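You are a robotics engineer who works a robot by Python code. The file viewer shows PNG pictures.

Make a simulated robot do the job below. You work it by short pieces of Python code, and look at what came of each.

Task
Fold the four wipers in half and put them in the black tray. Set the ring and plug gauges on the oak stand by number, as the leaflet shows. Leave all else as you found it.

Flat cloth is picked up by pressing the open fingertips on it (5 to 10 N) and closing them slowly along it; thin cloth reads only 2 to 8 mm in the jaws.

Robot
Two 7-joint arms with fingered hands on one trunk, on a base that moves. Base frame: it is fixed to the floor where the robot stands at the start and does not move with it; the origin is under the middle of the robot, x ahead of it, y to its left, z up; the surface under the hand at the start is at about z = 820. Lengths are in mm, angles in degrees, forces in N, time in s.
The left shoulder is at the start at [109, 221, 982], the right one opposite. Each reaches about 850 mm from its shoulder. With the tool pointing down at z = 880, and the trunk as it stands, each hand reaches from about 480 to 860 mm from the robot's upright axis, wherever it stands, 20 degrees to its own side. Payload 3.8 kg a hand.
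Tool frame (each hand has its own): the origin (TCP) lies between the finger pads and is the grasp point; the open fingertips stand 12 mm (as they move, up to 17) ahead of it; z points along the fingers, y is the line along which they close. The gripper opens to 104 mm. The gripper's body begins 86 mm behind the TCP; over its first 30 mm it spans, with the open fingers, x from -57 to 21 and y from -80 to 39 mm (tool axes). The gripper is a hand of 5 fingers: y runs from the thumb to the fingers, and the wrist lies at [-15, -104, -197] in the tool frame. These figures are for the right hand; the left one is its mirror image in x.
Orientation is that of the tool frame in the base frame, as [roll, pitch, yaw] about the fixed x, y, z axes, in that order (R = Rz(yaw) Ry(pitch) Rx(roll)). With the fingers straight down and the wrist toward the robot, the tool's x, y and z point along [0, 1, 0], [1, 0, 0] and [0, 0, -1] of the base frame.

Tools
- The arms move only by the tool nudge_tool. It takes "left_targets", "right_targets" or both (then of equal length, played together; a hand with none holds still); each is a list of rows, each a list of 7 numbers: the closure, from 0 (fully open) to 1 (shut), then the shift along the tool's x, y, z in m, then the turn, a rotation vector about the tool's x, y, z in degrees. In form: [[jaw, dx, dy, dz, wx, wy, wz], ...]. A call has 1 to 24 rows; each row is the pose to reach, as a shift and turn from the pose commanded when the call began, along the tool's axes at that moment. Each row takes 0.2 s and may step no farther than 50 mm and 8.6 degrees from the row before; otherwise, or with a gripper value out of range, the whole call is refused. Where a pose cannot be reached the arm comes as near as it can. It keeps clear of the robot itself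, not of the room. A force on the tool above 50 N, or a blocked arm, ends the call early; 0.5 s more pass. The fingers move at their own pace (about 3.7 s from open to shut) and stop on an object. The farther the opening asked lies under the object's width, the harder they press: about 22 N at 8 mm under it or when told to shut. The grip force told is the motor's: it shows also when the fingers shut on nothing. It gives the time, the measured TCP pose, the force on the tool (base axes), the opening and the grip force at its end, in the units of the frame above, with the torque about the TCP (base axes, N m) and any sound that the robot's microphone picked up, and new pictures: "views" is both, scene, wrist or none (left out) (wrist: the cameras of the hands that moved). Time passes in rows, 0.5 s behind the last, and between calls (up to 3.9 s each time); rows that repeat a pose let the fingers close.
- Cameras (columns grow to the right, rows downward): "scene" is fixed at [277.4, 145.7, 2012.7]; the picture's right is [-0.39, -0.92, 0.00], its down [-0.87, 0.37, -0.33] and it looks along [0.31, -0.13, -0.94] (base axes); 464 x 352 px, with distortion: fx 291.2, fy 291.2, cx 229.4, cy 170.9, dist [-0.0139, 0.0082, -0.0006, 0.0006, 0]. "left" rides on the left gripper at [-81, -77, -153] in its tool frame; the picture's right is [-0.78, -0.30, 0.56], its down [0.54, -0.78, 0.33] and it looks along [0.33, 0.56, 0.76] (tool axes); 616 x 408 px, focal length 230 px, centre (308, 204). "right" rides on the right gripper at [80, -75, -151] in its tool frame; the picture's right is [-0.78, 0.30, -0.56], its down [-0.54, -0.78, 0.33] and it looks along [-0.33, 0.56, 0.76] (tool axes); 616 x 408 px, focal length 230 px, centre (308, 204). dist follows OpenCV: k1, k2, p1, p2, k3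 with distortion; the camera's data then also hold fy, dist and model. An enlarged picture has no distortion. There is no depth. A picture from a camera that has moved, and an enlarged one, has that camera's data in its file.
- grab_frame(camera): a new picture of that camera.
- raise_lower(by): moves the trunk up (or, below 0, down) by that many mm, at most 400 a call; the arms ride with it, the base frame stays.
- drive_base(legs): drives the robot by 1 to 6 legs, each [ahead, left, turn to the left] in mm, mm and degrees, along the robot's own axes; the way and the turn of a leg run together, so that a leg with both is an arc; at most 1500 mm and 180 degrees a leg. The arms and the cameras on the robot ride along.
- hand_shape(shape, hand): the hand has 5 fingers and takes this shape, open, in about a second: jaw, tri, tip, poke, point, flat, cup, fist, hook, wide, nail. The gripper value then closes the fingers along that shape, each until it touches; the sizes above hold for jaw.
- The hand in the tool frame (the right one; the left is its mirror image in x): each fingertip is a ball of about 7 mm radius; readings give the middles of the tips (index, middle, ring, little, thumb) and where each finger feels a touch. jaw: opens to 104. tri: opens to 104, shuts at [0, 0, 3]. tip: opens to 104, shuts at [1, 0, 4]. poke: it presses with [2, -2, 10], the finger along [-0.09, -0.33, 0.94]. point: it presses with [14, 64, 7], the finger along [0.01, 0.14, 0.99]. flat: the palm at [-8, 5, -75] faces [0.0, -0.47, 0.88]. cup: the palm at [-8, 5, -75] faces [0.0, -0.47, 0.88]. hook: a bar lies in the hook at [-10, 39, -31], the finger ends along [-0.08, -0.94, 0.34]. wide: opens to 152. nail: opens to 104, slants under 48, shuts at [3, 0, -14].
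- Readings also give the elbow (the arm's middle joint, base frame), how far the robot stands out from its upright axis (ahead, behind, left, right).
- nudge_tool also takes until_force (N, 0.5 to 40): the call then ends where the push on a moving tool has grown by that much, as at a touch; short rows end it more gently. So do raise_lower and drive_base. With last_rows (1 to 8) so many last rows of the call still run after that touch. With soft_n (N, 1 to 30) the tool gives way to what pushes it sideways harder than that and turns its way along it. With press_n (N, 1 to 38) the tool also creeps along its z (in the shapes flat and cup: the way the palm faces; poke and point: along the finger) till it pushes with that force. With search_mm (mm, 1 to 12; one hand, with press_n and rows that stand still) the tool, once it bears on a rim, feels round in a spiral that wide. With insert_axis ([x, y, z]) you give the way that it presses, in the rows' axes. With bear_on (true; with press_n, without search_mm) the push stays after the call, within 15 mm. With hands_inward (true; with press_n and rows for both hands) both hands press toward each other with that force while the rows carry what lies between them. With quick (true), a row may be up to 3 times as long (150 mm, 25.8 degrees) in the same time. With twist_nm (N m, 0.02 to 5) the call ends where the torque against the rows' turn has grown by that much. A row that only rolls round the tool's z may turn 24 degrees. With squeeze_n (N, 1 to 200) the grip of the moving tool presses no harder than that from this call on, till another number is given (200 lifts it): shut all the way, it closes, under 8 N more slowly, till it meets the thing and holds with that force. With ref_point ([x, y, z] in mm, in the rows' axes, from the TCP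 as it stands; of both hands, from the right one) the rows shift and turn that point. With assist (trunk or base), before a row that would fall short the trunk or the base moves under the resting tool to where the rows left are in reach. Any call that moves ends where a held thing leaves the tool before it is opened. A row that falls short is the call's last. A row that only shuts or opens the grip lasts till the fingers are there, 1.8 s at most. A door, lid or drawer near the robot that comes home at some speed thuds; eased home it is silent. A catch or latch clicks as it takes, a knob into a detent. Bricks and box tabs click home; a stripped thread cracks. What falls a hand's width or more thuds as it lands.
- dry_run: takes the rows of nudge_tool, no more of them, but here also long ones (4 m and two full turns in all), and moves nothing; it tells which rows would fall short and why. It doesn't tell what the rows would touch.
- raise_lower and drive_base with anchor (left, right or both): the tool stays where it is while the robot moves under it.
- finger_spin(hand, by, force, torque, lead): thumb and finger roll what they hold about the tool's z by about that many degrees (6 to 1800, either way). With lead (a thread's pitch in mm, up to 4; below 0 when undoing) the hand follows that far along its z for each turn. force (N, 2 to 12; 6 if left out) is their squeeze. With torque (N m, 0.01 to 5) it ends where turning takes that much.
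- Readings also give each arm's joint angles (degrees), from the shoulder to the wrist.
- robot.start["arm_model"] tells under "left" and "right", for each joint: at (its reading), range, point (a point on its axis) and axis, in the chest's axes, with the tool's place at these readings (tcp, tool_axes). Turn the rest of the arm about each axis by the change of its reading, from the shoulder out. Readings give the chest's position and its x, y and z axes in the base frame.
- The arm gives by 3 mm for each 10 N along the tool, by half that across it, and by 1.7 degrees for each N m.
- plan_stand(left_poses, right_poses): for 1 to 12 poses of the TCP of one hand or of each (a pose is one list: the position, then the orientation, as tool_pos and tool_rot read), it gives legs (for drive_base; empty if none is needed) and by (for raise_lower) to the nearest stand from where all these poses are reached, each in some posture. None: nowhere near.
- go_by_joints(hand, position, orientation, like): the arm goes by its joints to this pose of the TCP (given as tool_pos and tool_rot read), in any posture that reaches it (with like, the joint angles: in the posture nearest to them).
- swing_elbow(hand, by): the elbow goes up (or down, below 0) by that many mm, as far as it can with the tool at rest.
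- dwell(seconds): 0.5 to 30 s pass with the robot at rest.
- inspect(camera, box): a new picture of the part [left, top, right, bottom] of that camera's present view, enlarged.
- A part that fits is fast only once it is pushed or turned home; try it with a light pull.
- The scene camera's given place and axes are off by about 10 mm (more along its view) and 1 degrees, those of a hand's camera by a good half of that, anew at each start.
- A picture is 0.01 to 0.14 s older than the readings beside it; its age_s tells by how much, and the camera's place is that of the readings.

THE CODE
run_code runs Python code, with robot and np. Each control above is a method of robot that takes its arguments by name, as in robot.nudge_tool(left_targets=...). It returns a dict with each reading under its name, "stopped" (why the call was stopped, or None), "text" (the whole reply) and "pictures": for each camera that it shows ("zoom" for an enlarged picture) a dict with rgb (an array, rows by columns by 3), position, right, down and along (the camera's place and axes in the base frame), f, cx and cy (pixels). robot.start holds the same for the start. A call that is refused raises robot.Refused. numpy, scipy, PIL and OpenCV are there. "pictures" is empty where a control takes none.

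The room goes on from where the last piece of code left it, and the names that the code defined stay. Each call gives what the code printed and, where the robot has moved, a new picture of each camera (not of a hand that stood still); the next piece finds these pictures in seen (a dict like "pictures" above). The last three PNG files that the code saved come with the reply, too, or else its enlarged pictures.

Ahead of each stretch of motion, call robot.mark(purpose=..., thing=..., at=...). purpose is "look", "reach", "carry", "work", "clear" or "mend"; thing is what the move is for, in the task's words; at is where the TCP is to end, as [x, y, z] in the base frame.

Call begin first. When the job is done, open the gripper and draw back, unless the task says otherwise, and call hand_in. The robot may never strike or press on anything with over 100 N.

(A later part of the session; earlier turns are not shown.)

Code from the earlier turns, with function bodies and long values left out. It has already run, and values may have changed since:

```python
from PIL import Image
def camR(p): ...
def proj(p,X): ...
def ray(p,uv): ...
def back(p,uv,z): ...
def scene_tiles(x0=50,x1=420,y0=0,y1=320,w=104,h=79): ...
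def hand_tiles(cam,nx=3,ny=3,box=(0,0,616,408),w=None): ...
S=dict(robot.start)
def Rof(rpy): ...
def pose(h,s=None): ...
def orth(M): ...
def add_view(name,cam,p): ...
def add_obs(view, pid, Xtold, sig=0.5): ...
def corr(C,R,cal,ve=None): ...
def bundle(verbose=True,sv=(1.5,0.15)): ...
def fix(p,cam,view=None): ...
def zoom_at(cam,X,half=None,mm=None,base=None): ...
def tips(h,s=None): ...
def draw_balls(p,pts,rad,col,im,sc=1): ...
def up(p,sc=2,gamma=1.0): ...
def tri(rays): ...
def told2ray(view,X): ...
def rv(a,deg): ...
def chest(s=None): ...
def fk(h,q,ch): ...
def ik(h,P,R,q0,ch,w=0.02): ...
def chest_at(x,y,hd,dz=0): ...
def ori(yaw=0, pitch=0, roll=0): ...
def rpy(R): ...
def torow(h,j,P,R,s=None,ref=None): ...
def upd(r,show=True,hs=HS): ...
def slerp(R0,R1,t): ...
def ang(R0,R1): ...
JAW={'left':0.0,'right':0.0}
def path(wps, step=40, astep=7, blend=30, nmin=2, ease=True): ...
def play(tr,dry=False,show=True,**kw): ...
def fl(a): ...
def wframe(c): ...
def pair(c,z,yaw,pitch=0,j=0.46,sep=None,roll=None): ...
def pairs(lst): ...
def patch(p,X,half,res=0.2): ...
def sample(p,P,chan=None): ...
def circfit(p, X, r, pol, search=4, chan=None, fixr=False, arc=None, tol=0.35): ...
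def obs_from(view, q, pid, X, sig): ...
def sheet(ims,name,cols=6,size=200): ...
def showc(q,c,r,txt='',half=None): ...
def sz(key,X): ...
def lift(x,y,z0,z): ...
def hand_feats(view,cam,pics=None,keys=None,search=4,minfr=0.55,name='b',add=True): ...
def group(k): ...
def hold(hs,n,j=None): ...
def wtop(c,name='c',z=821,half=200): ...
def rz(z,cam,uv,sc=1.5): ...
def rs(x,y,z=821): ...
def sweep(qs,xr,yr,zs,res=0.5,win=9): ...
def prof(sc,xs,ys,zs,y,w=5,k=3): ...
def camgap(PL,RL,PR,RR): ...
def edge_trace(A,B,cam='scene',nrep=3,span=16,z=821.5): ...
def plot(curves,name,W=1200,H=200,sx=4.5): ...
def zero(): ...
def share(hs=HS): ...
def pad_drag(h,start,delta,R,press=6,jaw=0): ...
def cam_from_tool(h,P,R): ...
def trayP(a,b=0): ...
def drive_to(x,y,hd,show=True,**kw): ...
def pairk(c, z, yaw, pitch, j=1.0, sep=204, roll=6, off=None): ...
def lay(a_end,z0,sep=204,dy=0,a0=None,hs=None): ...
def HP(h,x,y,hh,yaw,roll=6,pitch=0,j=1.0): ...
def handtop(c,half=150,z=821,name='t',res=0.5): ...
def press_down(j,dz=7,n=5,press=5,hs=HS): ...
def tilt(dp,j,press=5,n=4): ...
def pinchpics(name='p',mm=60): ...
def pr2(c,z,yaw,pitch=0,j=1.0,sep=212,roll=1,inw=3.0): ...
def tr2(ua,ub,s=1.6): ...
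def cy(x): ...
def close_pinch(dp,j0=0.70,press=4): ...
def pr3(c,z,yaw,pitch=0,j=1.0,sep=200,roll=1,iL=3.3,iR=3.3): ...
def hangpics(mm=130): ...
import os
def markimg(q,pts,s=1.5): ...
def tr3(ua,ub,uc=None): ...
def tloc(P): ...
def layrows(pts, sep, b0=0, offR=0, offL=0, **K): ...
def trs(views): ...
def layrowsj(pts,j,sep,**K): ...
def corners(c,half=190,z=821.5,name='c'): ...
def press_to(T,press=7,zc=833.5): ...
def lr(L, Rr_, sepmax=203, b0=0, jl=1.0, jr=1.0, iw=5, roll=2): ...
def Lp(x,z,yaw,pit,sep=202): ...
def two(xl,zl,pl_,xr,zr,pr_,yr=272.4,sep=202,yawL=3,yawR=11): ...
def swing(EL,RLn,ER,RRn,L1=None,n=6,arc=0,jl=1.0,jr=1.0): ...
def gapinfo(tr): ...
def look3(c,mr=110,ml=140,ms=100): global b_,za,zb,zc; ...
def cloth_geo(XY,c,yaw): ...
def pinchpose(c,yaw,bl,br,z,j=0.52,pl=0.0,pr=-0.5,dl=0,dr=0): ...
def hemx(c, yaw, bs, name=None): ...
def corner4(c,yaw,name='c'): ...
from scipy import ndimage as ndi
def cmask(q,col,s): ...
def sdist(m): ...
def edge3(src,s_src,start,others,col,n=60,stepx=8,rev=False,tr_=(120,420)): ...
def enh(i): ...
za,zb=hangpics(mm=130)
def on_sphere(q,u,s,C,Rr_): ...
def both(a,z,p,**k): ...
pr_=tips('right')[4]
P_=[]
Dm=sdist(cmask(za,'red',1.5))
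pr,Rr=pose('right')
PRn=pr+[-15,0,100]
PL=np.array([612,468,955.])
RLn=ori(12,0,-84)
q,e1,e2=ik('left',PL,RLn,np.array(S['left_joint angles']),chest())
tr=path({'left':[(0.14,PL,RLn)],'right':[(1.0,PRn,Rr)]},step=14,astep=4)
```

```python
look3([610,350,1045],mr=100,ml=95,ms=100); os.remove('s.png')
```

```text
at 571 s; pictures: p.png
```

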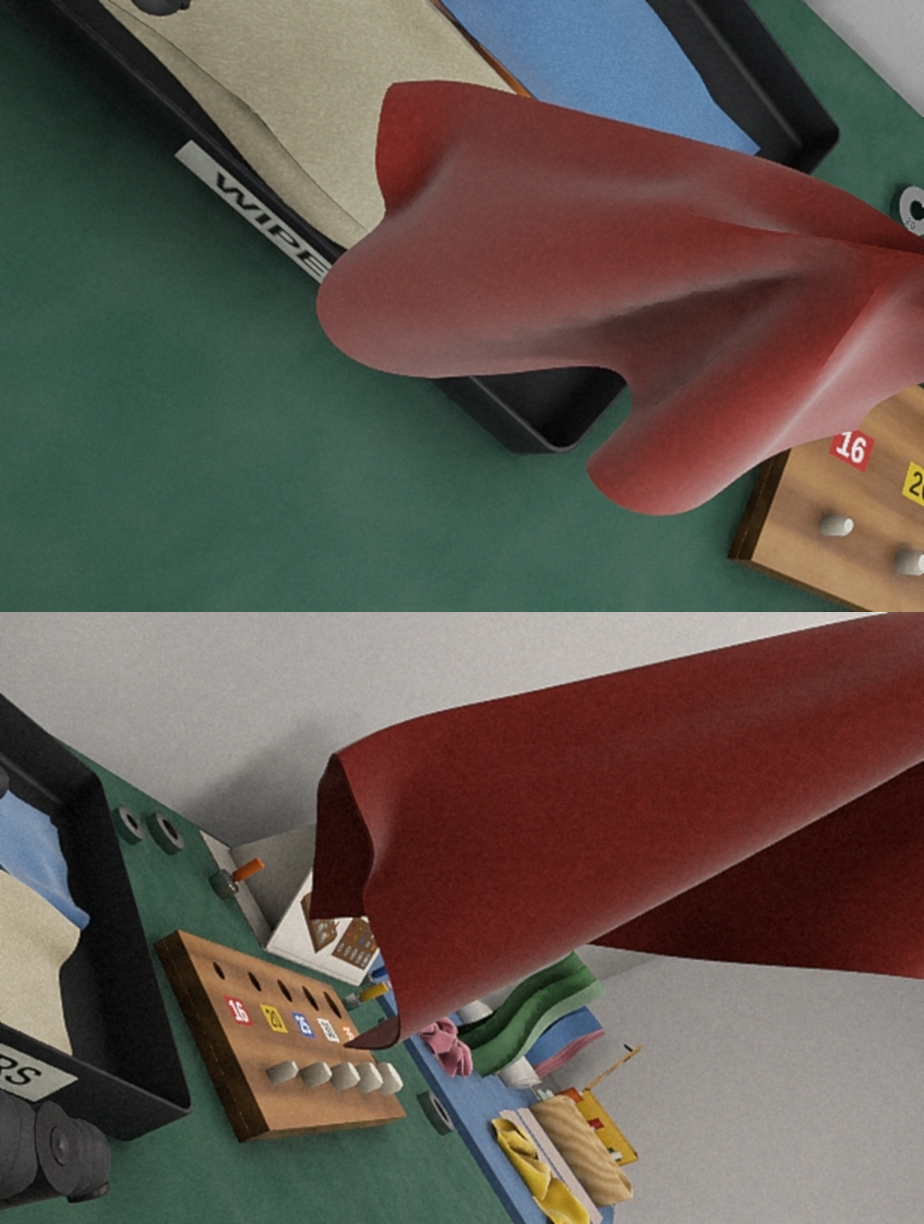

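```python
print(S['right_fingertips'])
za=fix(zoom_at('right',[600,370,1045],mm=70),'right'); zb=fix(zoom_at('left',[600,365,1040],mm=62),'left')
Image.fromarray(np.vstack([markimg(za,{}),markimg(zb,{})])).save('p.png')
```

```text
[[12.1, 10.8, 6.1], [-5.2, 8.2, 5.1], [-25.7, -3.6, -66.0], [-36.4, -5.3, -70.0], [4.6, -3.7, 0.7]]
at 571 s; pictures: p.png
```

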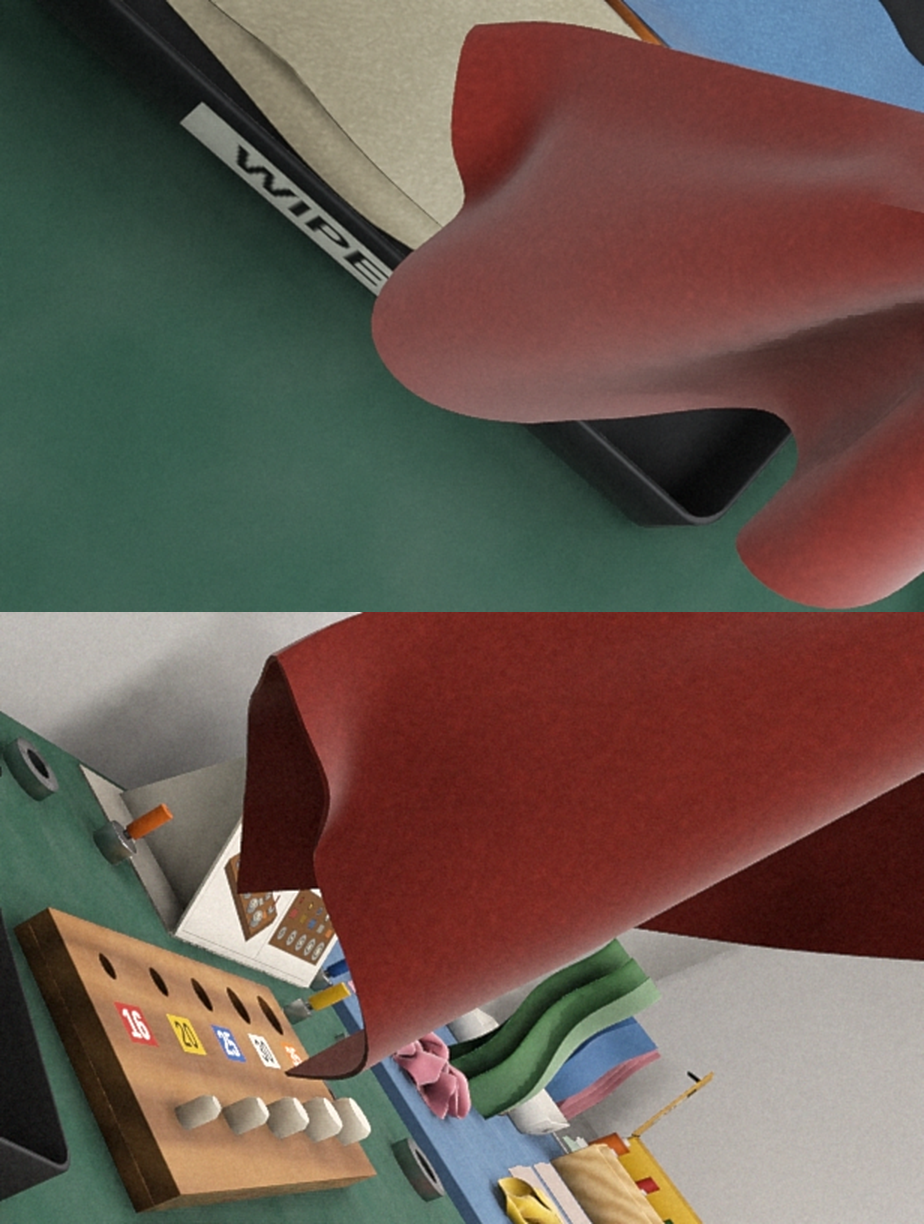

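```python
pr_=tips('right')[4]
X,e=tr3((472,27),(275,44)); print('tip',X.round(1),np.round(e,1),round(np.linalg.norm(X-pr_))); TIP=X
Dm=sdist(cmask(za,'red',1.5)); pts=[TIP]; us=[(287,75),(303,112),(318,150),(327,185),(322,215),(315,243),(321,275),(333,308),(348,345),(360,385),(366,420),(366,445),(358,461),(335,466),(310,465),(285,462)]
for u in us:
    d=ray(zb,np.array(u)/1.5); ts=np.arange(170,360,0.5); X=zb['position']+ts[:,None]*d; uv=proj(za,X)*1.5
    v=ndi.map_coordinates(Dm,[uv[:,1],uv[:,0]],order=1,mode='constant',cval=-50); k=np.where(np.sign(v[1:])!=np.sign(v[:-1]))[0]
    print(u,[(ts[j],X[j].round().tolist(),round(np.linalg.norm(X[j]-pr_))) for j in k])
for u in [(285,462),(335,466),(255,75),(248,120),(245,190),(239,281)]:
    d=ray(zb,np.array(u)/1.5); print(u,[(t,(zb['position']+d*t).round().astype(int).tolist(),round(np.linalg.norm(zb['position']+d*t-pr_)),round(np.linalg.norm(zb['position']+d*t-TIP))) for t in (240,260,280,300,320,340)])
```

```text
tip [ 648.1  412.4 1043.6] [2.9 2.9] 221
(287, 75) [(np.float64(219.5), [640.0, 408.0, 1041.0], 220), (np.float64(353.5), [718.0, 299.0, 1035.0], 226)]
(303, 112) [(np.float64(220.5), [634.0, 403.0, 1039.0], 219), (np.float64(357.0), [709.0, 289.0, 1032.0], 226)]
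(318, 150) [(np.float64(223.0), [628.0, 397.0, 1037.0], 218)]
(327, 185) [(np.float64(227.5), [625.0, 389.0, 1034.0], 217)]
(322, 215) [(np.float64(230.5), [622.0, 385.0, 1029.0], 220)]
(315, 243) [(np.float64(230.0), [618.0, 384.0, 1025.0], 223)]
(321, 275) [(np.float64(227.0), [611.0, 384.0, 1022.0], 226)]
(333, 308) [(np.float64(225.0), [604.0, 383.0, 1021.0], 227)]
(348, 345) [(np.float64(225.0), [597.0, 380.0, 1019.0], 228), (np.float64(324.0), [635.0, 290.0, 1005.0], 230), (np.float64(341.5), [641.0, 274.0, 1003.0], 235)]
(360, 385) [(np.float64(229.0), [591.0, 374.0, 1016.0], 229), (np.float64(295.5), [615.0, 313.0, 1006.0], 228), (np.float64(353.0), [635.0, 259.0, 998.0], 242)]
(366, 420) [(np.float64(238.0), [588.0, 364.0, 1012.0], 231), (np.float64(274.5), [600.0, 330.0, 1006.0], 230), (np.float64(351.5), [625.0, 258.0, 994.0], 246)]
(366, 445) [(np.float64(350.0), [619.0, 258.0, 990.0], 249)]
(358, 461) [(np.float64(351.0), [616.0, 257.0, 985.0], 254)]
(335, 466) [(np.float64(356.5), [618.0, 254.0, 978.0], 262)]
(310, 465) []
(285, 462) []
(285, 462) [(240, [587, 365, 993], 249, 92), (260, [593, 347, 989], 249, 101), (280, [600, 329, 984], 251, 114), (300, [606, 310, 979], 255, 128), (320, [612, 292, 975], 260, 143), (340, [619, 274, 970], 266, 160)]
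(335, 466) [(240, [583, 362, 1002], 241, 92), (260, [589, 344, 998], 241, 101), (280, [595, 325, 993], 242, 114), (300, [601, 306, 989], 245, 128), (320, [607, 288, 985], 249, 143), (340, [613, 269, 981], 256, 160)]
(255, 75) [(240, [655, 394, 1035], 222, 22), (260, [666, 378, 1033], 220, 40), (280, [678, 362, 1032], 220, 60), (300, [690, 346, 1031], 222, 80), (320, [702, 330, 1029], 225, 100), (340, [714, 314, 1028], 231, 120)]
(248, 120) [(240, [648, 390, 1028], 226, 28), (260, [659, 374, 1026], 224, 44), (280, [671, 357, 1024], 225, 63), (300, [682, 341, 1022], 226, 82), (320, [694, 325, 1020], 230, 102), (340, [705, 308, 1018], 235, 121)]
(245, 190) [(240, [637, 384, 1018], 231, 40), (260, [647, 367, 1016], 230, 53), (280, [658, 350, 1013], 230, 70), (300, [668, 333, 1010], 233, 88), (320, [679, 316, 1008], 237, 107), (340, [689, 300, 1005], 242, 126)]
(239, 281) [(240, [622, 377, 1006], 239, 58), (260, [631, 360, 1002], 239, 69), (280, [640, 343, 998], 240, 83), (300, [649, 325, 995], 243, 100), (320, [658, 308, 991], 248, 117), (340, [668, 291, 987], 254, 136)]
at 571 s; pictures: none, as the robot has not moved
```

```python
b_=robot.grab_frame(camera='scene')['pictures']['scene']; zc=fix(zoom_at('scene',[620,340,1020],mm=80,base=b_),'scene')
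pts_={'tip':TIP,'sh':[588,364,1012]}
for nm,u in (('n',(285,462)),('f',(239,281))):
    d=ray(zb,np.array(u)/1.5)
    for t in (250,275,300,325): pts_[nm+str(t)]=zb['position']+d*t
Image.fromarray(markimg(zc,pts_,2)).save('s.png')
zz=fix(zoom_at('right',[615,335,1010],mm=75),'right'); Image.fromarray(markimg(zz,pts_,1.5)).save('p.png')
```

```text
at 571 s; pictures: s.png, p.png
```

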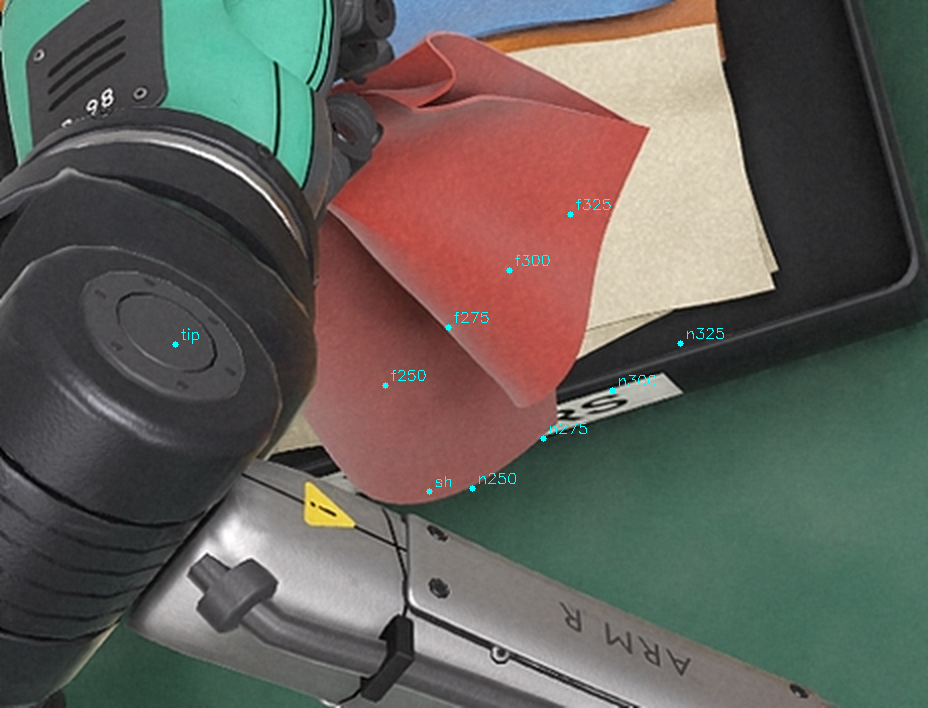

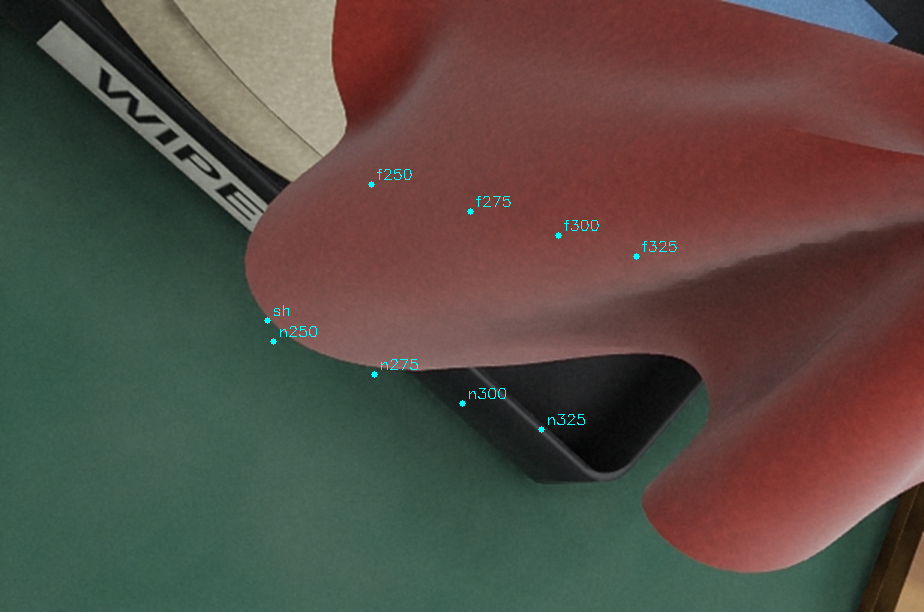

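```python
A_,B_=np.array([588.5,366,1013.]),np.array([659,372,1025.])
n_=B_-A_; n_/=np.linalg.norm(n_); M_=(A_+B_)/2; t_=tips('right')[4]-M_; t_/=np.linalg.norm(t_)
x_=-(t_-n_*(t_@n_)); x_/=np.linalg.norm(x_); z_=np.cross(x_,n_); Rg=np.column_stack([x_,n_,z_]); G=M_+23*t_-3*z_
print(G,z_.round(2),ik('left',G,Rg,np.array(S['left_joint angles']),chest()))
tr=path({'left':[(0.0,G-z_*85-[0,0,12],Rg),(0.0,G,Rg)]},step=22,astep=6,blend=18); tr['left']=[(0.0,P,R) for j,P,R in tr['left']]
print(len(tr['left']),[round(camgap(b[1],b[2],*pose('right'))) for b in tr['left']])
obst=np.array([TIP,TIP+20*t_,[657,391,1035],[659,374,1026],[588,364,1012],[591,374,1016],[597,380,1019]]); obst=np.vstack([obst,obst+20*t_])
print([round(min(np.linalg.norm(P+R@v-X) for v in ([9,59,3],[-9,59,3],[0,-60,3]) for X in obst)) for j,P,R in tr['left']], (Rg.T@(TIP-G)).round())
robot.mark(purpose='mend',thing='red wiper',at=[round(a) for a in G])
play(tr,dry=True); r=play(tr)
```

```text
[ 622.1  365.4 1041.9] [ 0.1 -0.9 -0.3] (array([ 87.6,  56.7, -49.6, 114.4,  74.4, -31.4,  84.1]), np.float64(0.007311904055463564), np.float64(0.005746216788716673))
11 [306, 291, 270, 249, 228, 210, 199, 191, 184, 181, 179]
[98, 84, 66, 52, 45, 41, 31, 27, 22, 24, 23] [ 15.  30. -42.]
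['every row is in reach']
t 573.8 stopped: None base [9.2, 313.4, 0.2] chest z 995.7
  left [622.6, 364.7, 1042.6] [148.1, 71.2, 64.3] F [-0.3, 0.4, -0.5] w 97.2 g 0.1 q [88, 57, -50, 114, 74, -32, 84]
   left joints allow a turn about the tool's z of [10.0, -140.0]
at 574 s; pictures: scene, left
```

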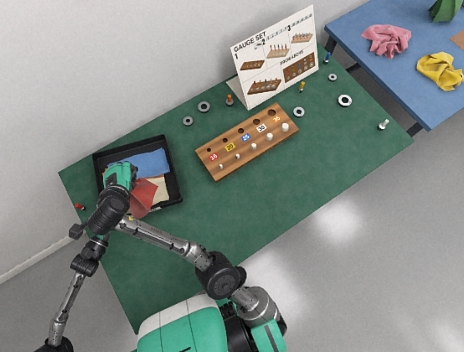

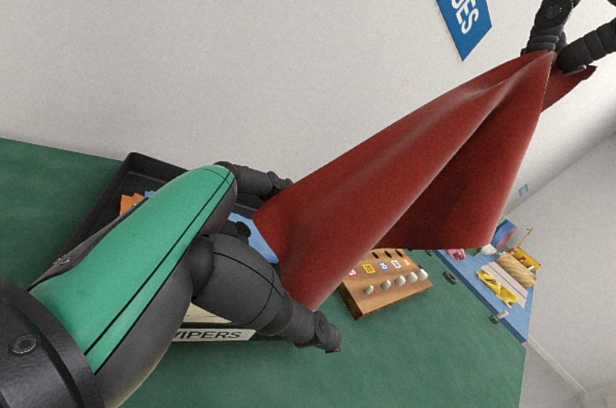

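```python
p,R=pose('left'); look3(p,mr=75,ml=80,ms=80); os.remove('s.png')
tp=tips('left'); pts_={'i':tp[0],'m':tp[1],'t':tp[4],'G':p+R[:,2]*3,'A':A_,'B':B_,'tip':TIP}
Image.fromarray(np.vstack([markimg(za,pts_),markimg(zb,pts_)])).save('p.png')
```

```text
at 577 s; pictures: p.png
```

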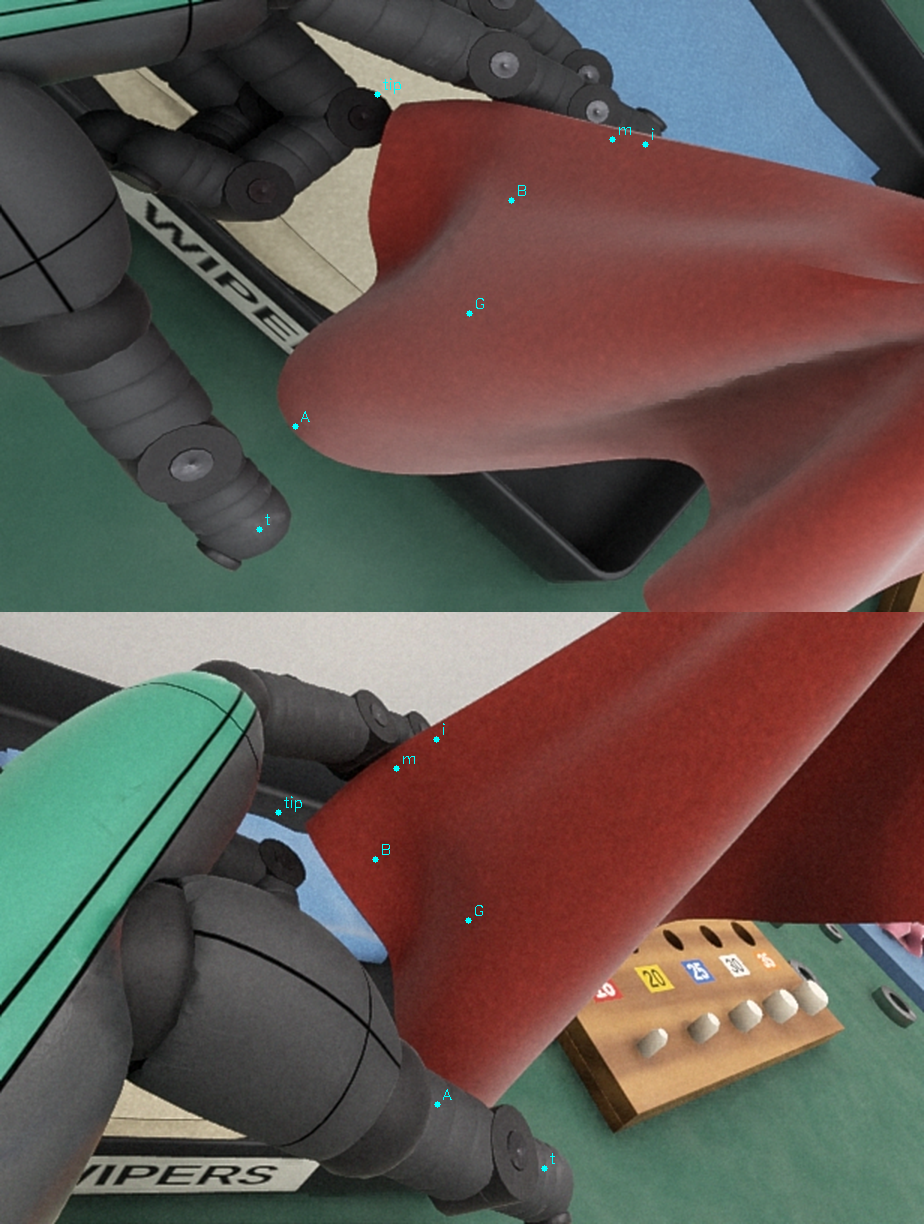

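```python
rows=[[1.0,-0.002,0,0,0,0,0]]+[[1.0,-0.004,0,0,0,0,0]]*17
r=upd(robot.nudge_tool(left_targets=rows),True,['left']); JAW['left']=1.0; print(S['left_fingertips'],S['right_fingertips'])
```

```text
t 583.5 stopped: None base [9.2, 313.4, 0.2] chest z 995.6
  left [622.0, 364.1, 1045.7] [148.4, 71.3, 64.6] F [0.0, 0.5, -0.5] w 0.0 g 15.9 q [89, 56, -50, 114, 74, -32, 85]
   left_mean force [-0.09, 0.58, -0.71]
   right_mean force [0.07, 0.13, 0.17]
   left joints allow a turn about the tool's z of [20.0, -140.0]
[[-9.2, 0.7, 4.0], [9.3, 4.2, 5.8], [25.4, -6.7, -56.0], [35.9, -8.0, -62.1], [1.4, -10.5, 3.8]] [[12.1, 10.8, 6.1], [-5.2, 8.2, 5.1], [-25.7, -3.6, -66.0], [-36.4, -5.3, -70.0], [4.6, -3.7, 0.7]]
at 584 s; pictures: scene, left
```

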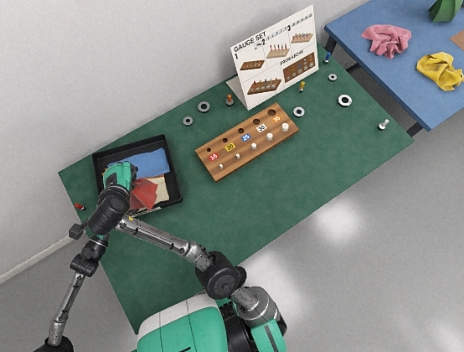

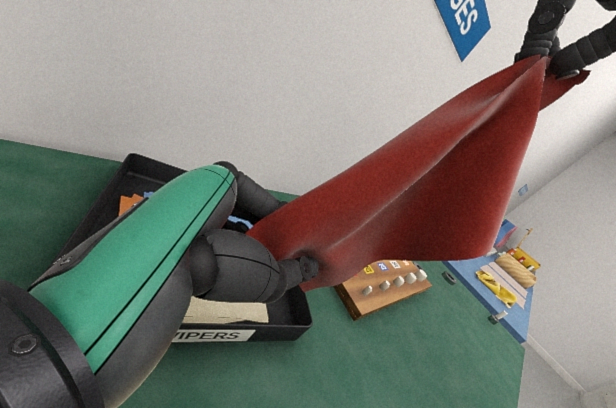

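```python
p,R=pose('left'); look3(p+[0,-25,-10],mr=90,ml=90,ms=90); print(np.linalg.norm(p-pose('right')[0]))
```

```text
200.71118553782685
at 585 s; pictures: p.png, s.png
```

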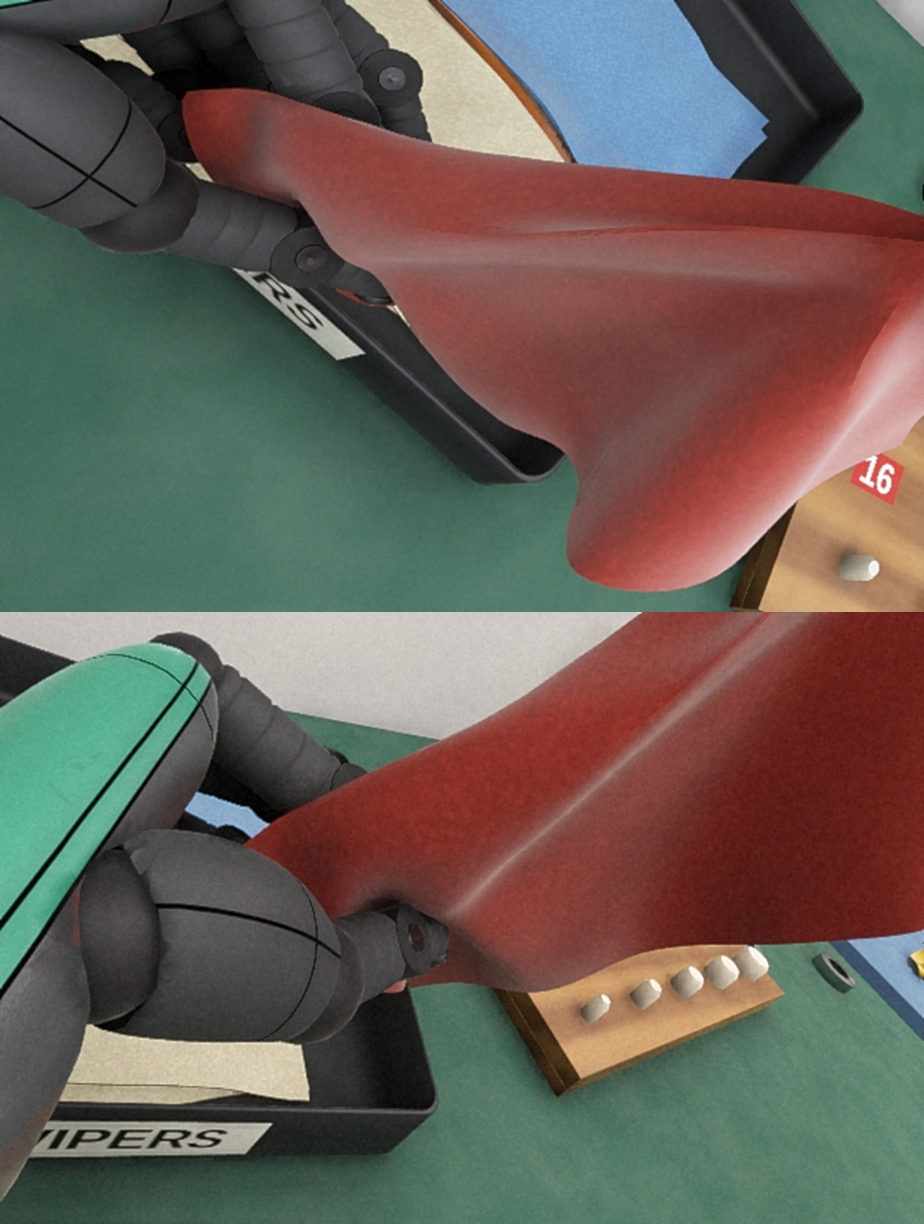

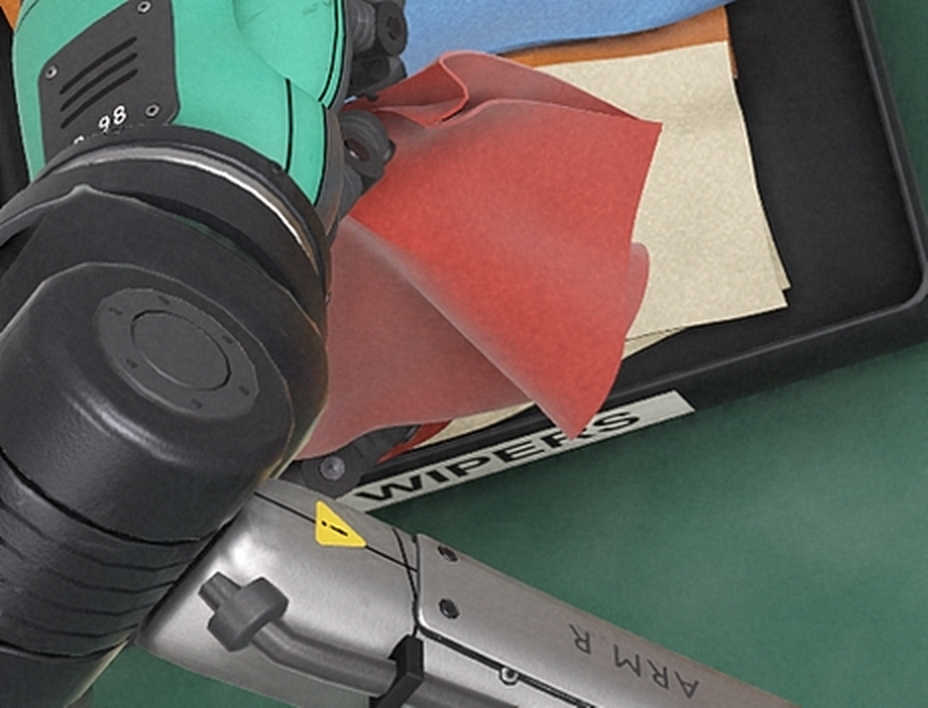

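```python
kw=dict(sepmax=199,b0=-8,iw=6,roll=3)
E=lr((-110,962,12),(-110,1010,12),**kw)
wp=swing(E['left'][1],E['left'][2],E['right'][1],E['right'][2],arc=5)
tr=path(wp,step=26,astep=6.5,blend=5); gapinfo(tr); play(tr,dry=True)
robot.mark(purpose='carry',thing='red wiper',at=[round(a) for a in E['right'][1]])
r=play(tr); print(S['right_fingertips'],S['left_fingertips'])
```

```text
13 gap [170, 162, 150, 138, 127, 115, 103, 91, 79, 68, 56, 48, 45]
['every row is in reach']
t 587.7 stopped: None base [9.2, 313.4, 0.2] chest z 997.3
  left [706.3, 463.5, 962.5] [167.9, 2.8, 78.0] F [-0.1, 0.5, -0.1] w 0.0 g 21.6 q [112, 44, -67, 91, 66, -72, 36]
  right [689.5, 272.2, 1010.2] [167.9, -3.2, 91.4] F [0.1, 0.5, 0.3] w 0.5 g 21.6 q [130, 28, -84, 87, 66, -78, 60]
   left joints allow a turn about the tool's z of [90.0, -120.0]
   right joints allow a turn about the tool's z of [90.0, -100.0]
[[12.1, 10.8, 6.1], [-5.2, 8.2, 5.1], [-25.7, -3.6, -66.0], [-36.4, -5.3, -70.0], [4.6, -3.7, 0.7]] [[-8.9, -1.0, 3.3], [8.0, 2.4, 4.3], [26.0, -3.9, -66.3], [37.2, -5.4, -70.5], [2.1, -8.2, 3.6]]
at 588 s; pictures: scene, right, left
```

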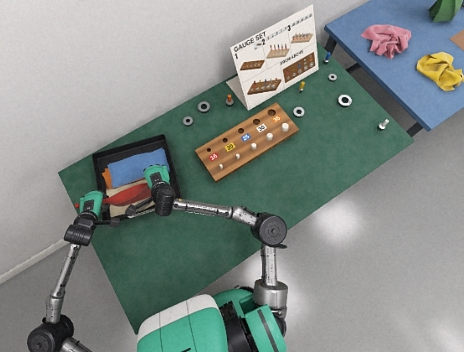

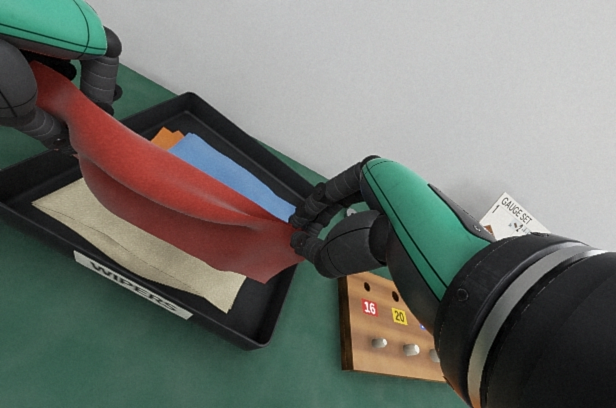

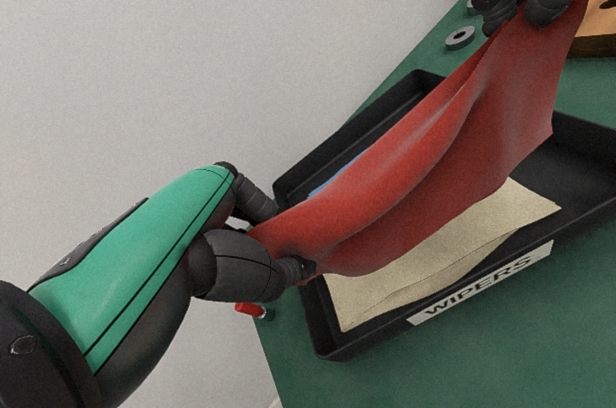

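```python
look3((pose('left')[0]+pose('right')[0])/2-[0,0,45],mr=140,ml=140,ms=130)
```

```text
at 588 s; pictures: p.png, s.png
```

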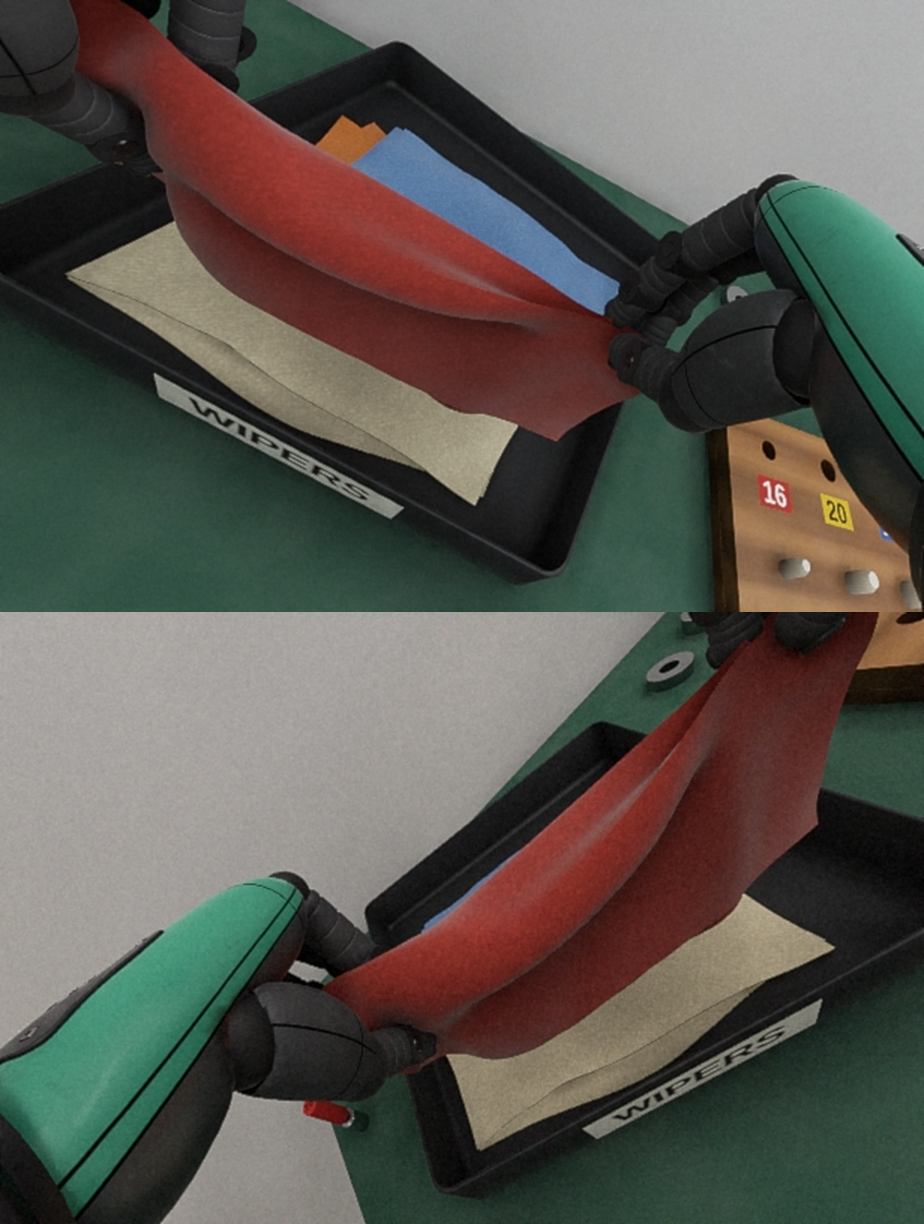

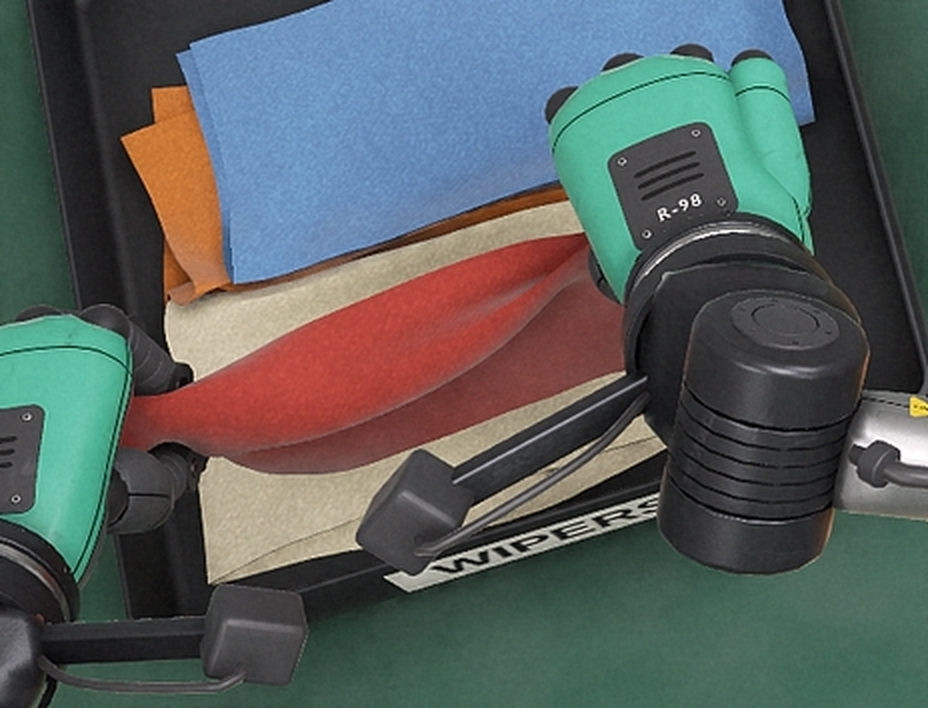

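```python
X,e=tr3((153,175),(400,460)); print('nl',X.round(1),np.round(e,1),tloc(X).round(),np.linalg.norm(X-tips('left')[4]))
X,e=tr3((557,441),(818,213)); print('nr',X.round(1),np.round(e,1),tloc(X).round(),np.linalg.norm(X-tips('right')[4]))
Dm=sdist(cmask(zb,'red',1.5))
for u in [(176,220),(200,262),(240,295),(300,325),(380,372),(450,408),(500,416)]:
    d=ray(za,np.array(u)/1.5); ts=np.arange(200,380,0.5); X=za['position']+ts[:,None]*d; uv=proj(zb,X)*1.5
    v=ndi.map_coordinates(Dm,[uv[:,1],uv[:,0]],order=1,mode='constant',cval=-50); k=np.where(np.sign(v[1:])!=np.sign(v[:-1]))[0]
    print(u,[(tloc(X[j]).round().tolist(),round(X[j][2])) for j in k])
ims=[zoom_at('left',pose('left')[0]+[0,10,-25],mm=35)['rgb'],zoom_at('right',pose('left')[0]+[0,10,-25],mm=40)['rgb']]
Image.fromarray(np.vstack([np.array(Image.fromarray(i).resize((924,612),Image.LANCZOS)) for i in ims])).save('p.png')
```

```text
nl [742.1 516.9 876.6] [9.2 9.2] [-80. 145.] 103.9602546210644
nr [699.4 253.5 890.8] [0.6 0.6] [ -98. -121.] 121.25775669523284
(176, 220) [([-110.0, 95.0], 903), ([-109.0, 97.0], 899), ([-104.0, 102.0], 890), ([-98.0, 108.0], 877)]
(200, 262) [([-116.0, 78.0], 891), ([-103.0, 92.0], 861), ([-96.0, 98.0], 846)]
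(240, 295) [([-111.0, 63.0], 870), ([-94.0, 76.0], 832)]
(300, 325) []
(380, 372) [([-108.0, -16.0], 871), ([-98.0, -14.0], 849), ([-92.0, -13.0], 835)]
(450, 408) [([-129.0, -56.0], 926), ([-101.0, -60.0], 863), ([-96.0, -60.0], 852), ([-95.0, -61.0], 848), ([-94.0, -61.0], 847), ([-88.0, -62.0], 833), ([-80.0, -63.0], 815)]
(500, 416) [([-139.0, -72.0], 965)]
at 588 s; pictures: p.png
```

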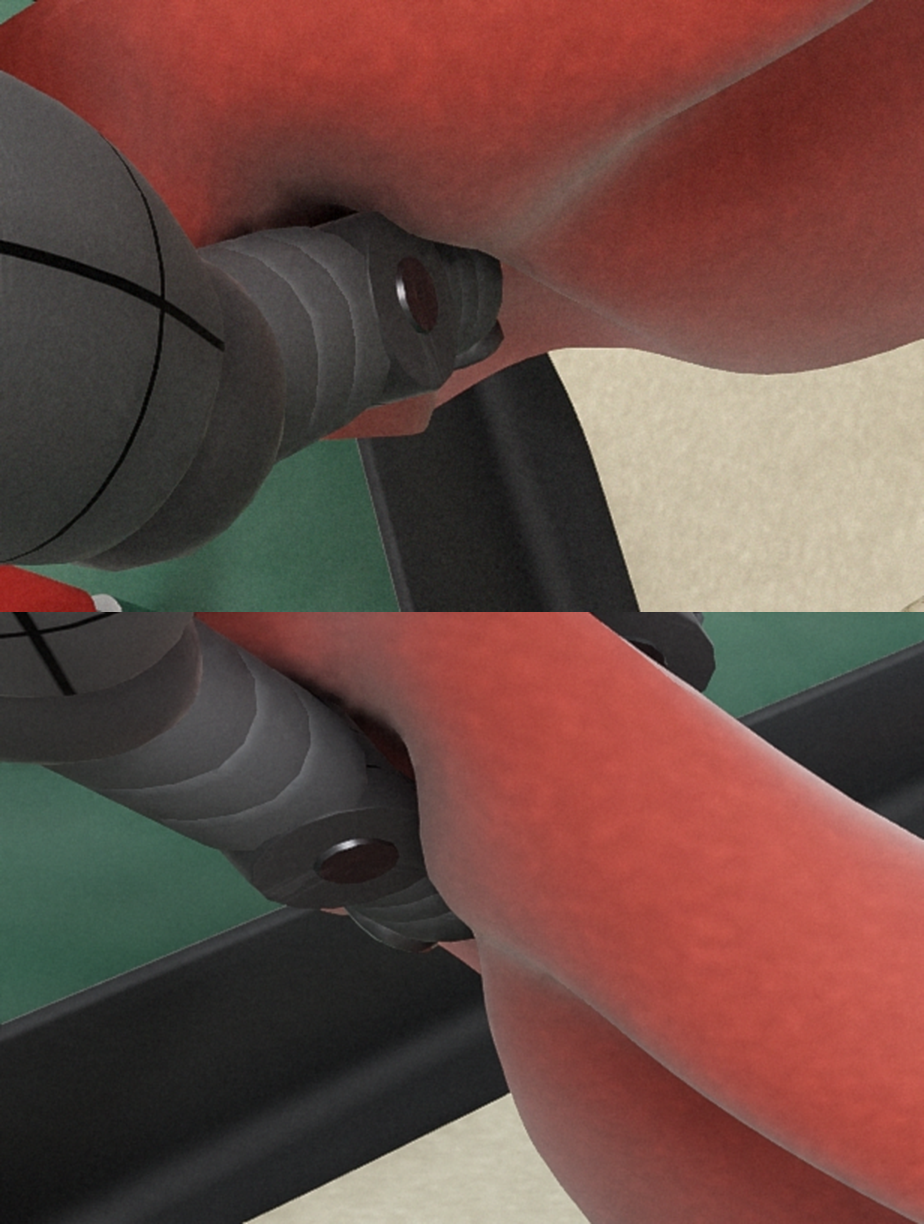

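```python
W=[lr((-10,950,26),(-10,998,22),**kw),lr((38,932,34),(48,985,28),**kw),lr((34,896,34),(46,953,28),**kw),lr((22,884,33),(16,937,26),**kw),lr((8,875,32),(-20,909,22),**kw),lr((-6,870,31),(-52,881,17),**kw),lr((-17,867,30),(-75,862,13),**kw),lr((-28,866,30),(-91,853,10),**kw)]
tr=path(pairs(W),step=19,astep=5,blend=9); gapinfo(tr); print([(int(tloc(P)[0]),int(tloc(P)[1]),int(P[2])) for j,P,R in tr['left']])
play(tr,dry=True)
robot.mark(purpose='carry',thing='red wiper',at=[round(a) for a in W[-1]['right'][1]])
r=play(tr)
b_=robot.grab_frame(camera='scene')['pictures']['scene']; _=wtop((808,365),'c',half=190,z=840)
look3(np.append(trayP(-35,-8),850),mr=130,ml=130,ms=115)
```

```text
22 gap [45, 47, 49, 51, 53, 55, 57, 60, 63, 66, 67, 67, 66, 64, 61, 59, 56, 52, 48, 44, 41, 39]
[(-104, 88, 961), (-90, 88, 960), (-72, 88, 957), (-54, 88, 955), (-36, 88, 953), (-18, 88, 951), (-2, 88, 947), (12, 88, 941), (27, 87, 936), (36, 87, 926), (35, 87, 909), (32, 87, 894), (25, 87, 887), (19, 88, 882), (14, 88, 878), (8, 88, 875), (2, 88, 873), (-3, 88, 870), (-9, 88, 868), (-16, 87, 867), (-24, 86, 866), (-27, 86, 866)]
['every row is in reach']
t 593.1 stopped: None base [9.3, 313.5, 0.2] chest z 996.1
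  left [788.4, 452.2, 865.0] [149.9, 2.9, 77.2] F [-0.1, 0.5, -0.6] w 0.0 g 22.4 q [96, 42, -69, 87, 38, -43, 46]
  right [707.9, 270.5, 853.6] [169.9, -2.6, 91.0] F [0.4, 0.3, 0.6] w 0.3 g 22.2 q [118, 30, -92, 91, 54, -68, 69]
   left joints allow a turn about the tool's z of [20.0, -120.0]
   right joints allow a turn about the tool's z of [100.0, -110.0]
at 593 s; pictures: scene, right, left, c.png, p.png, s.png
```

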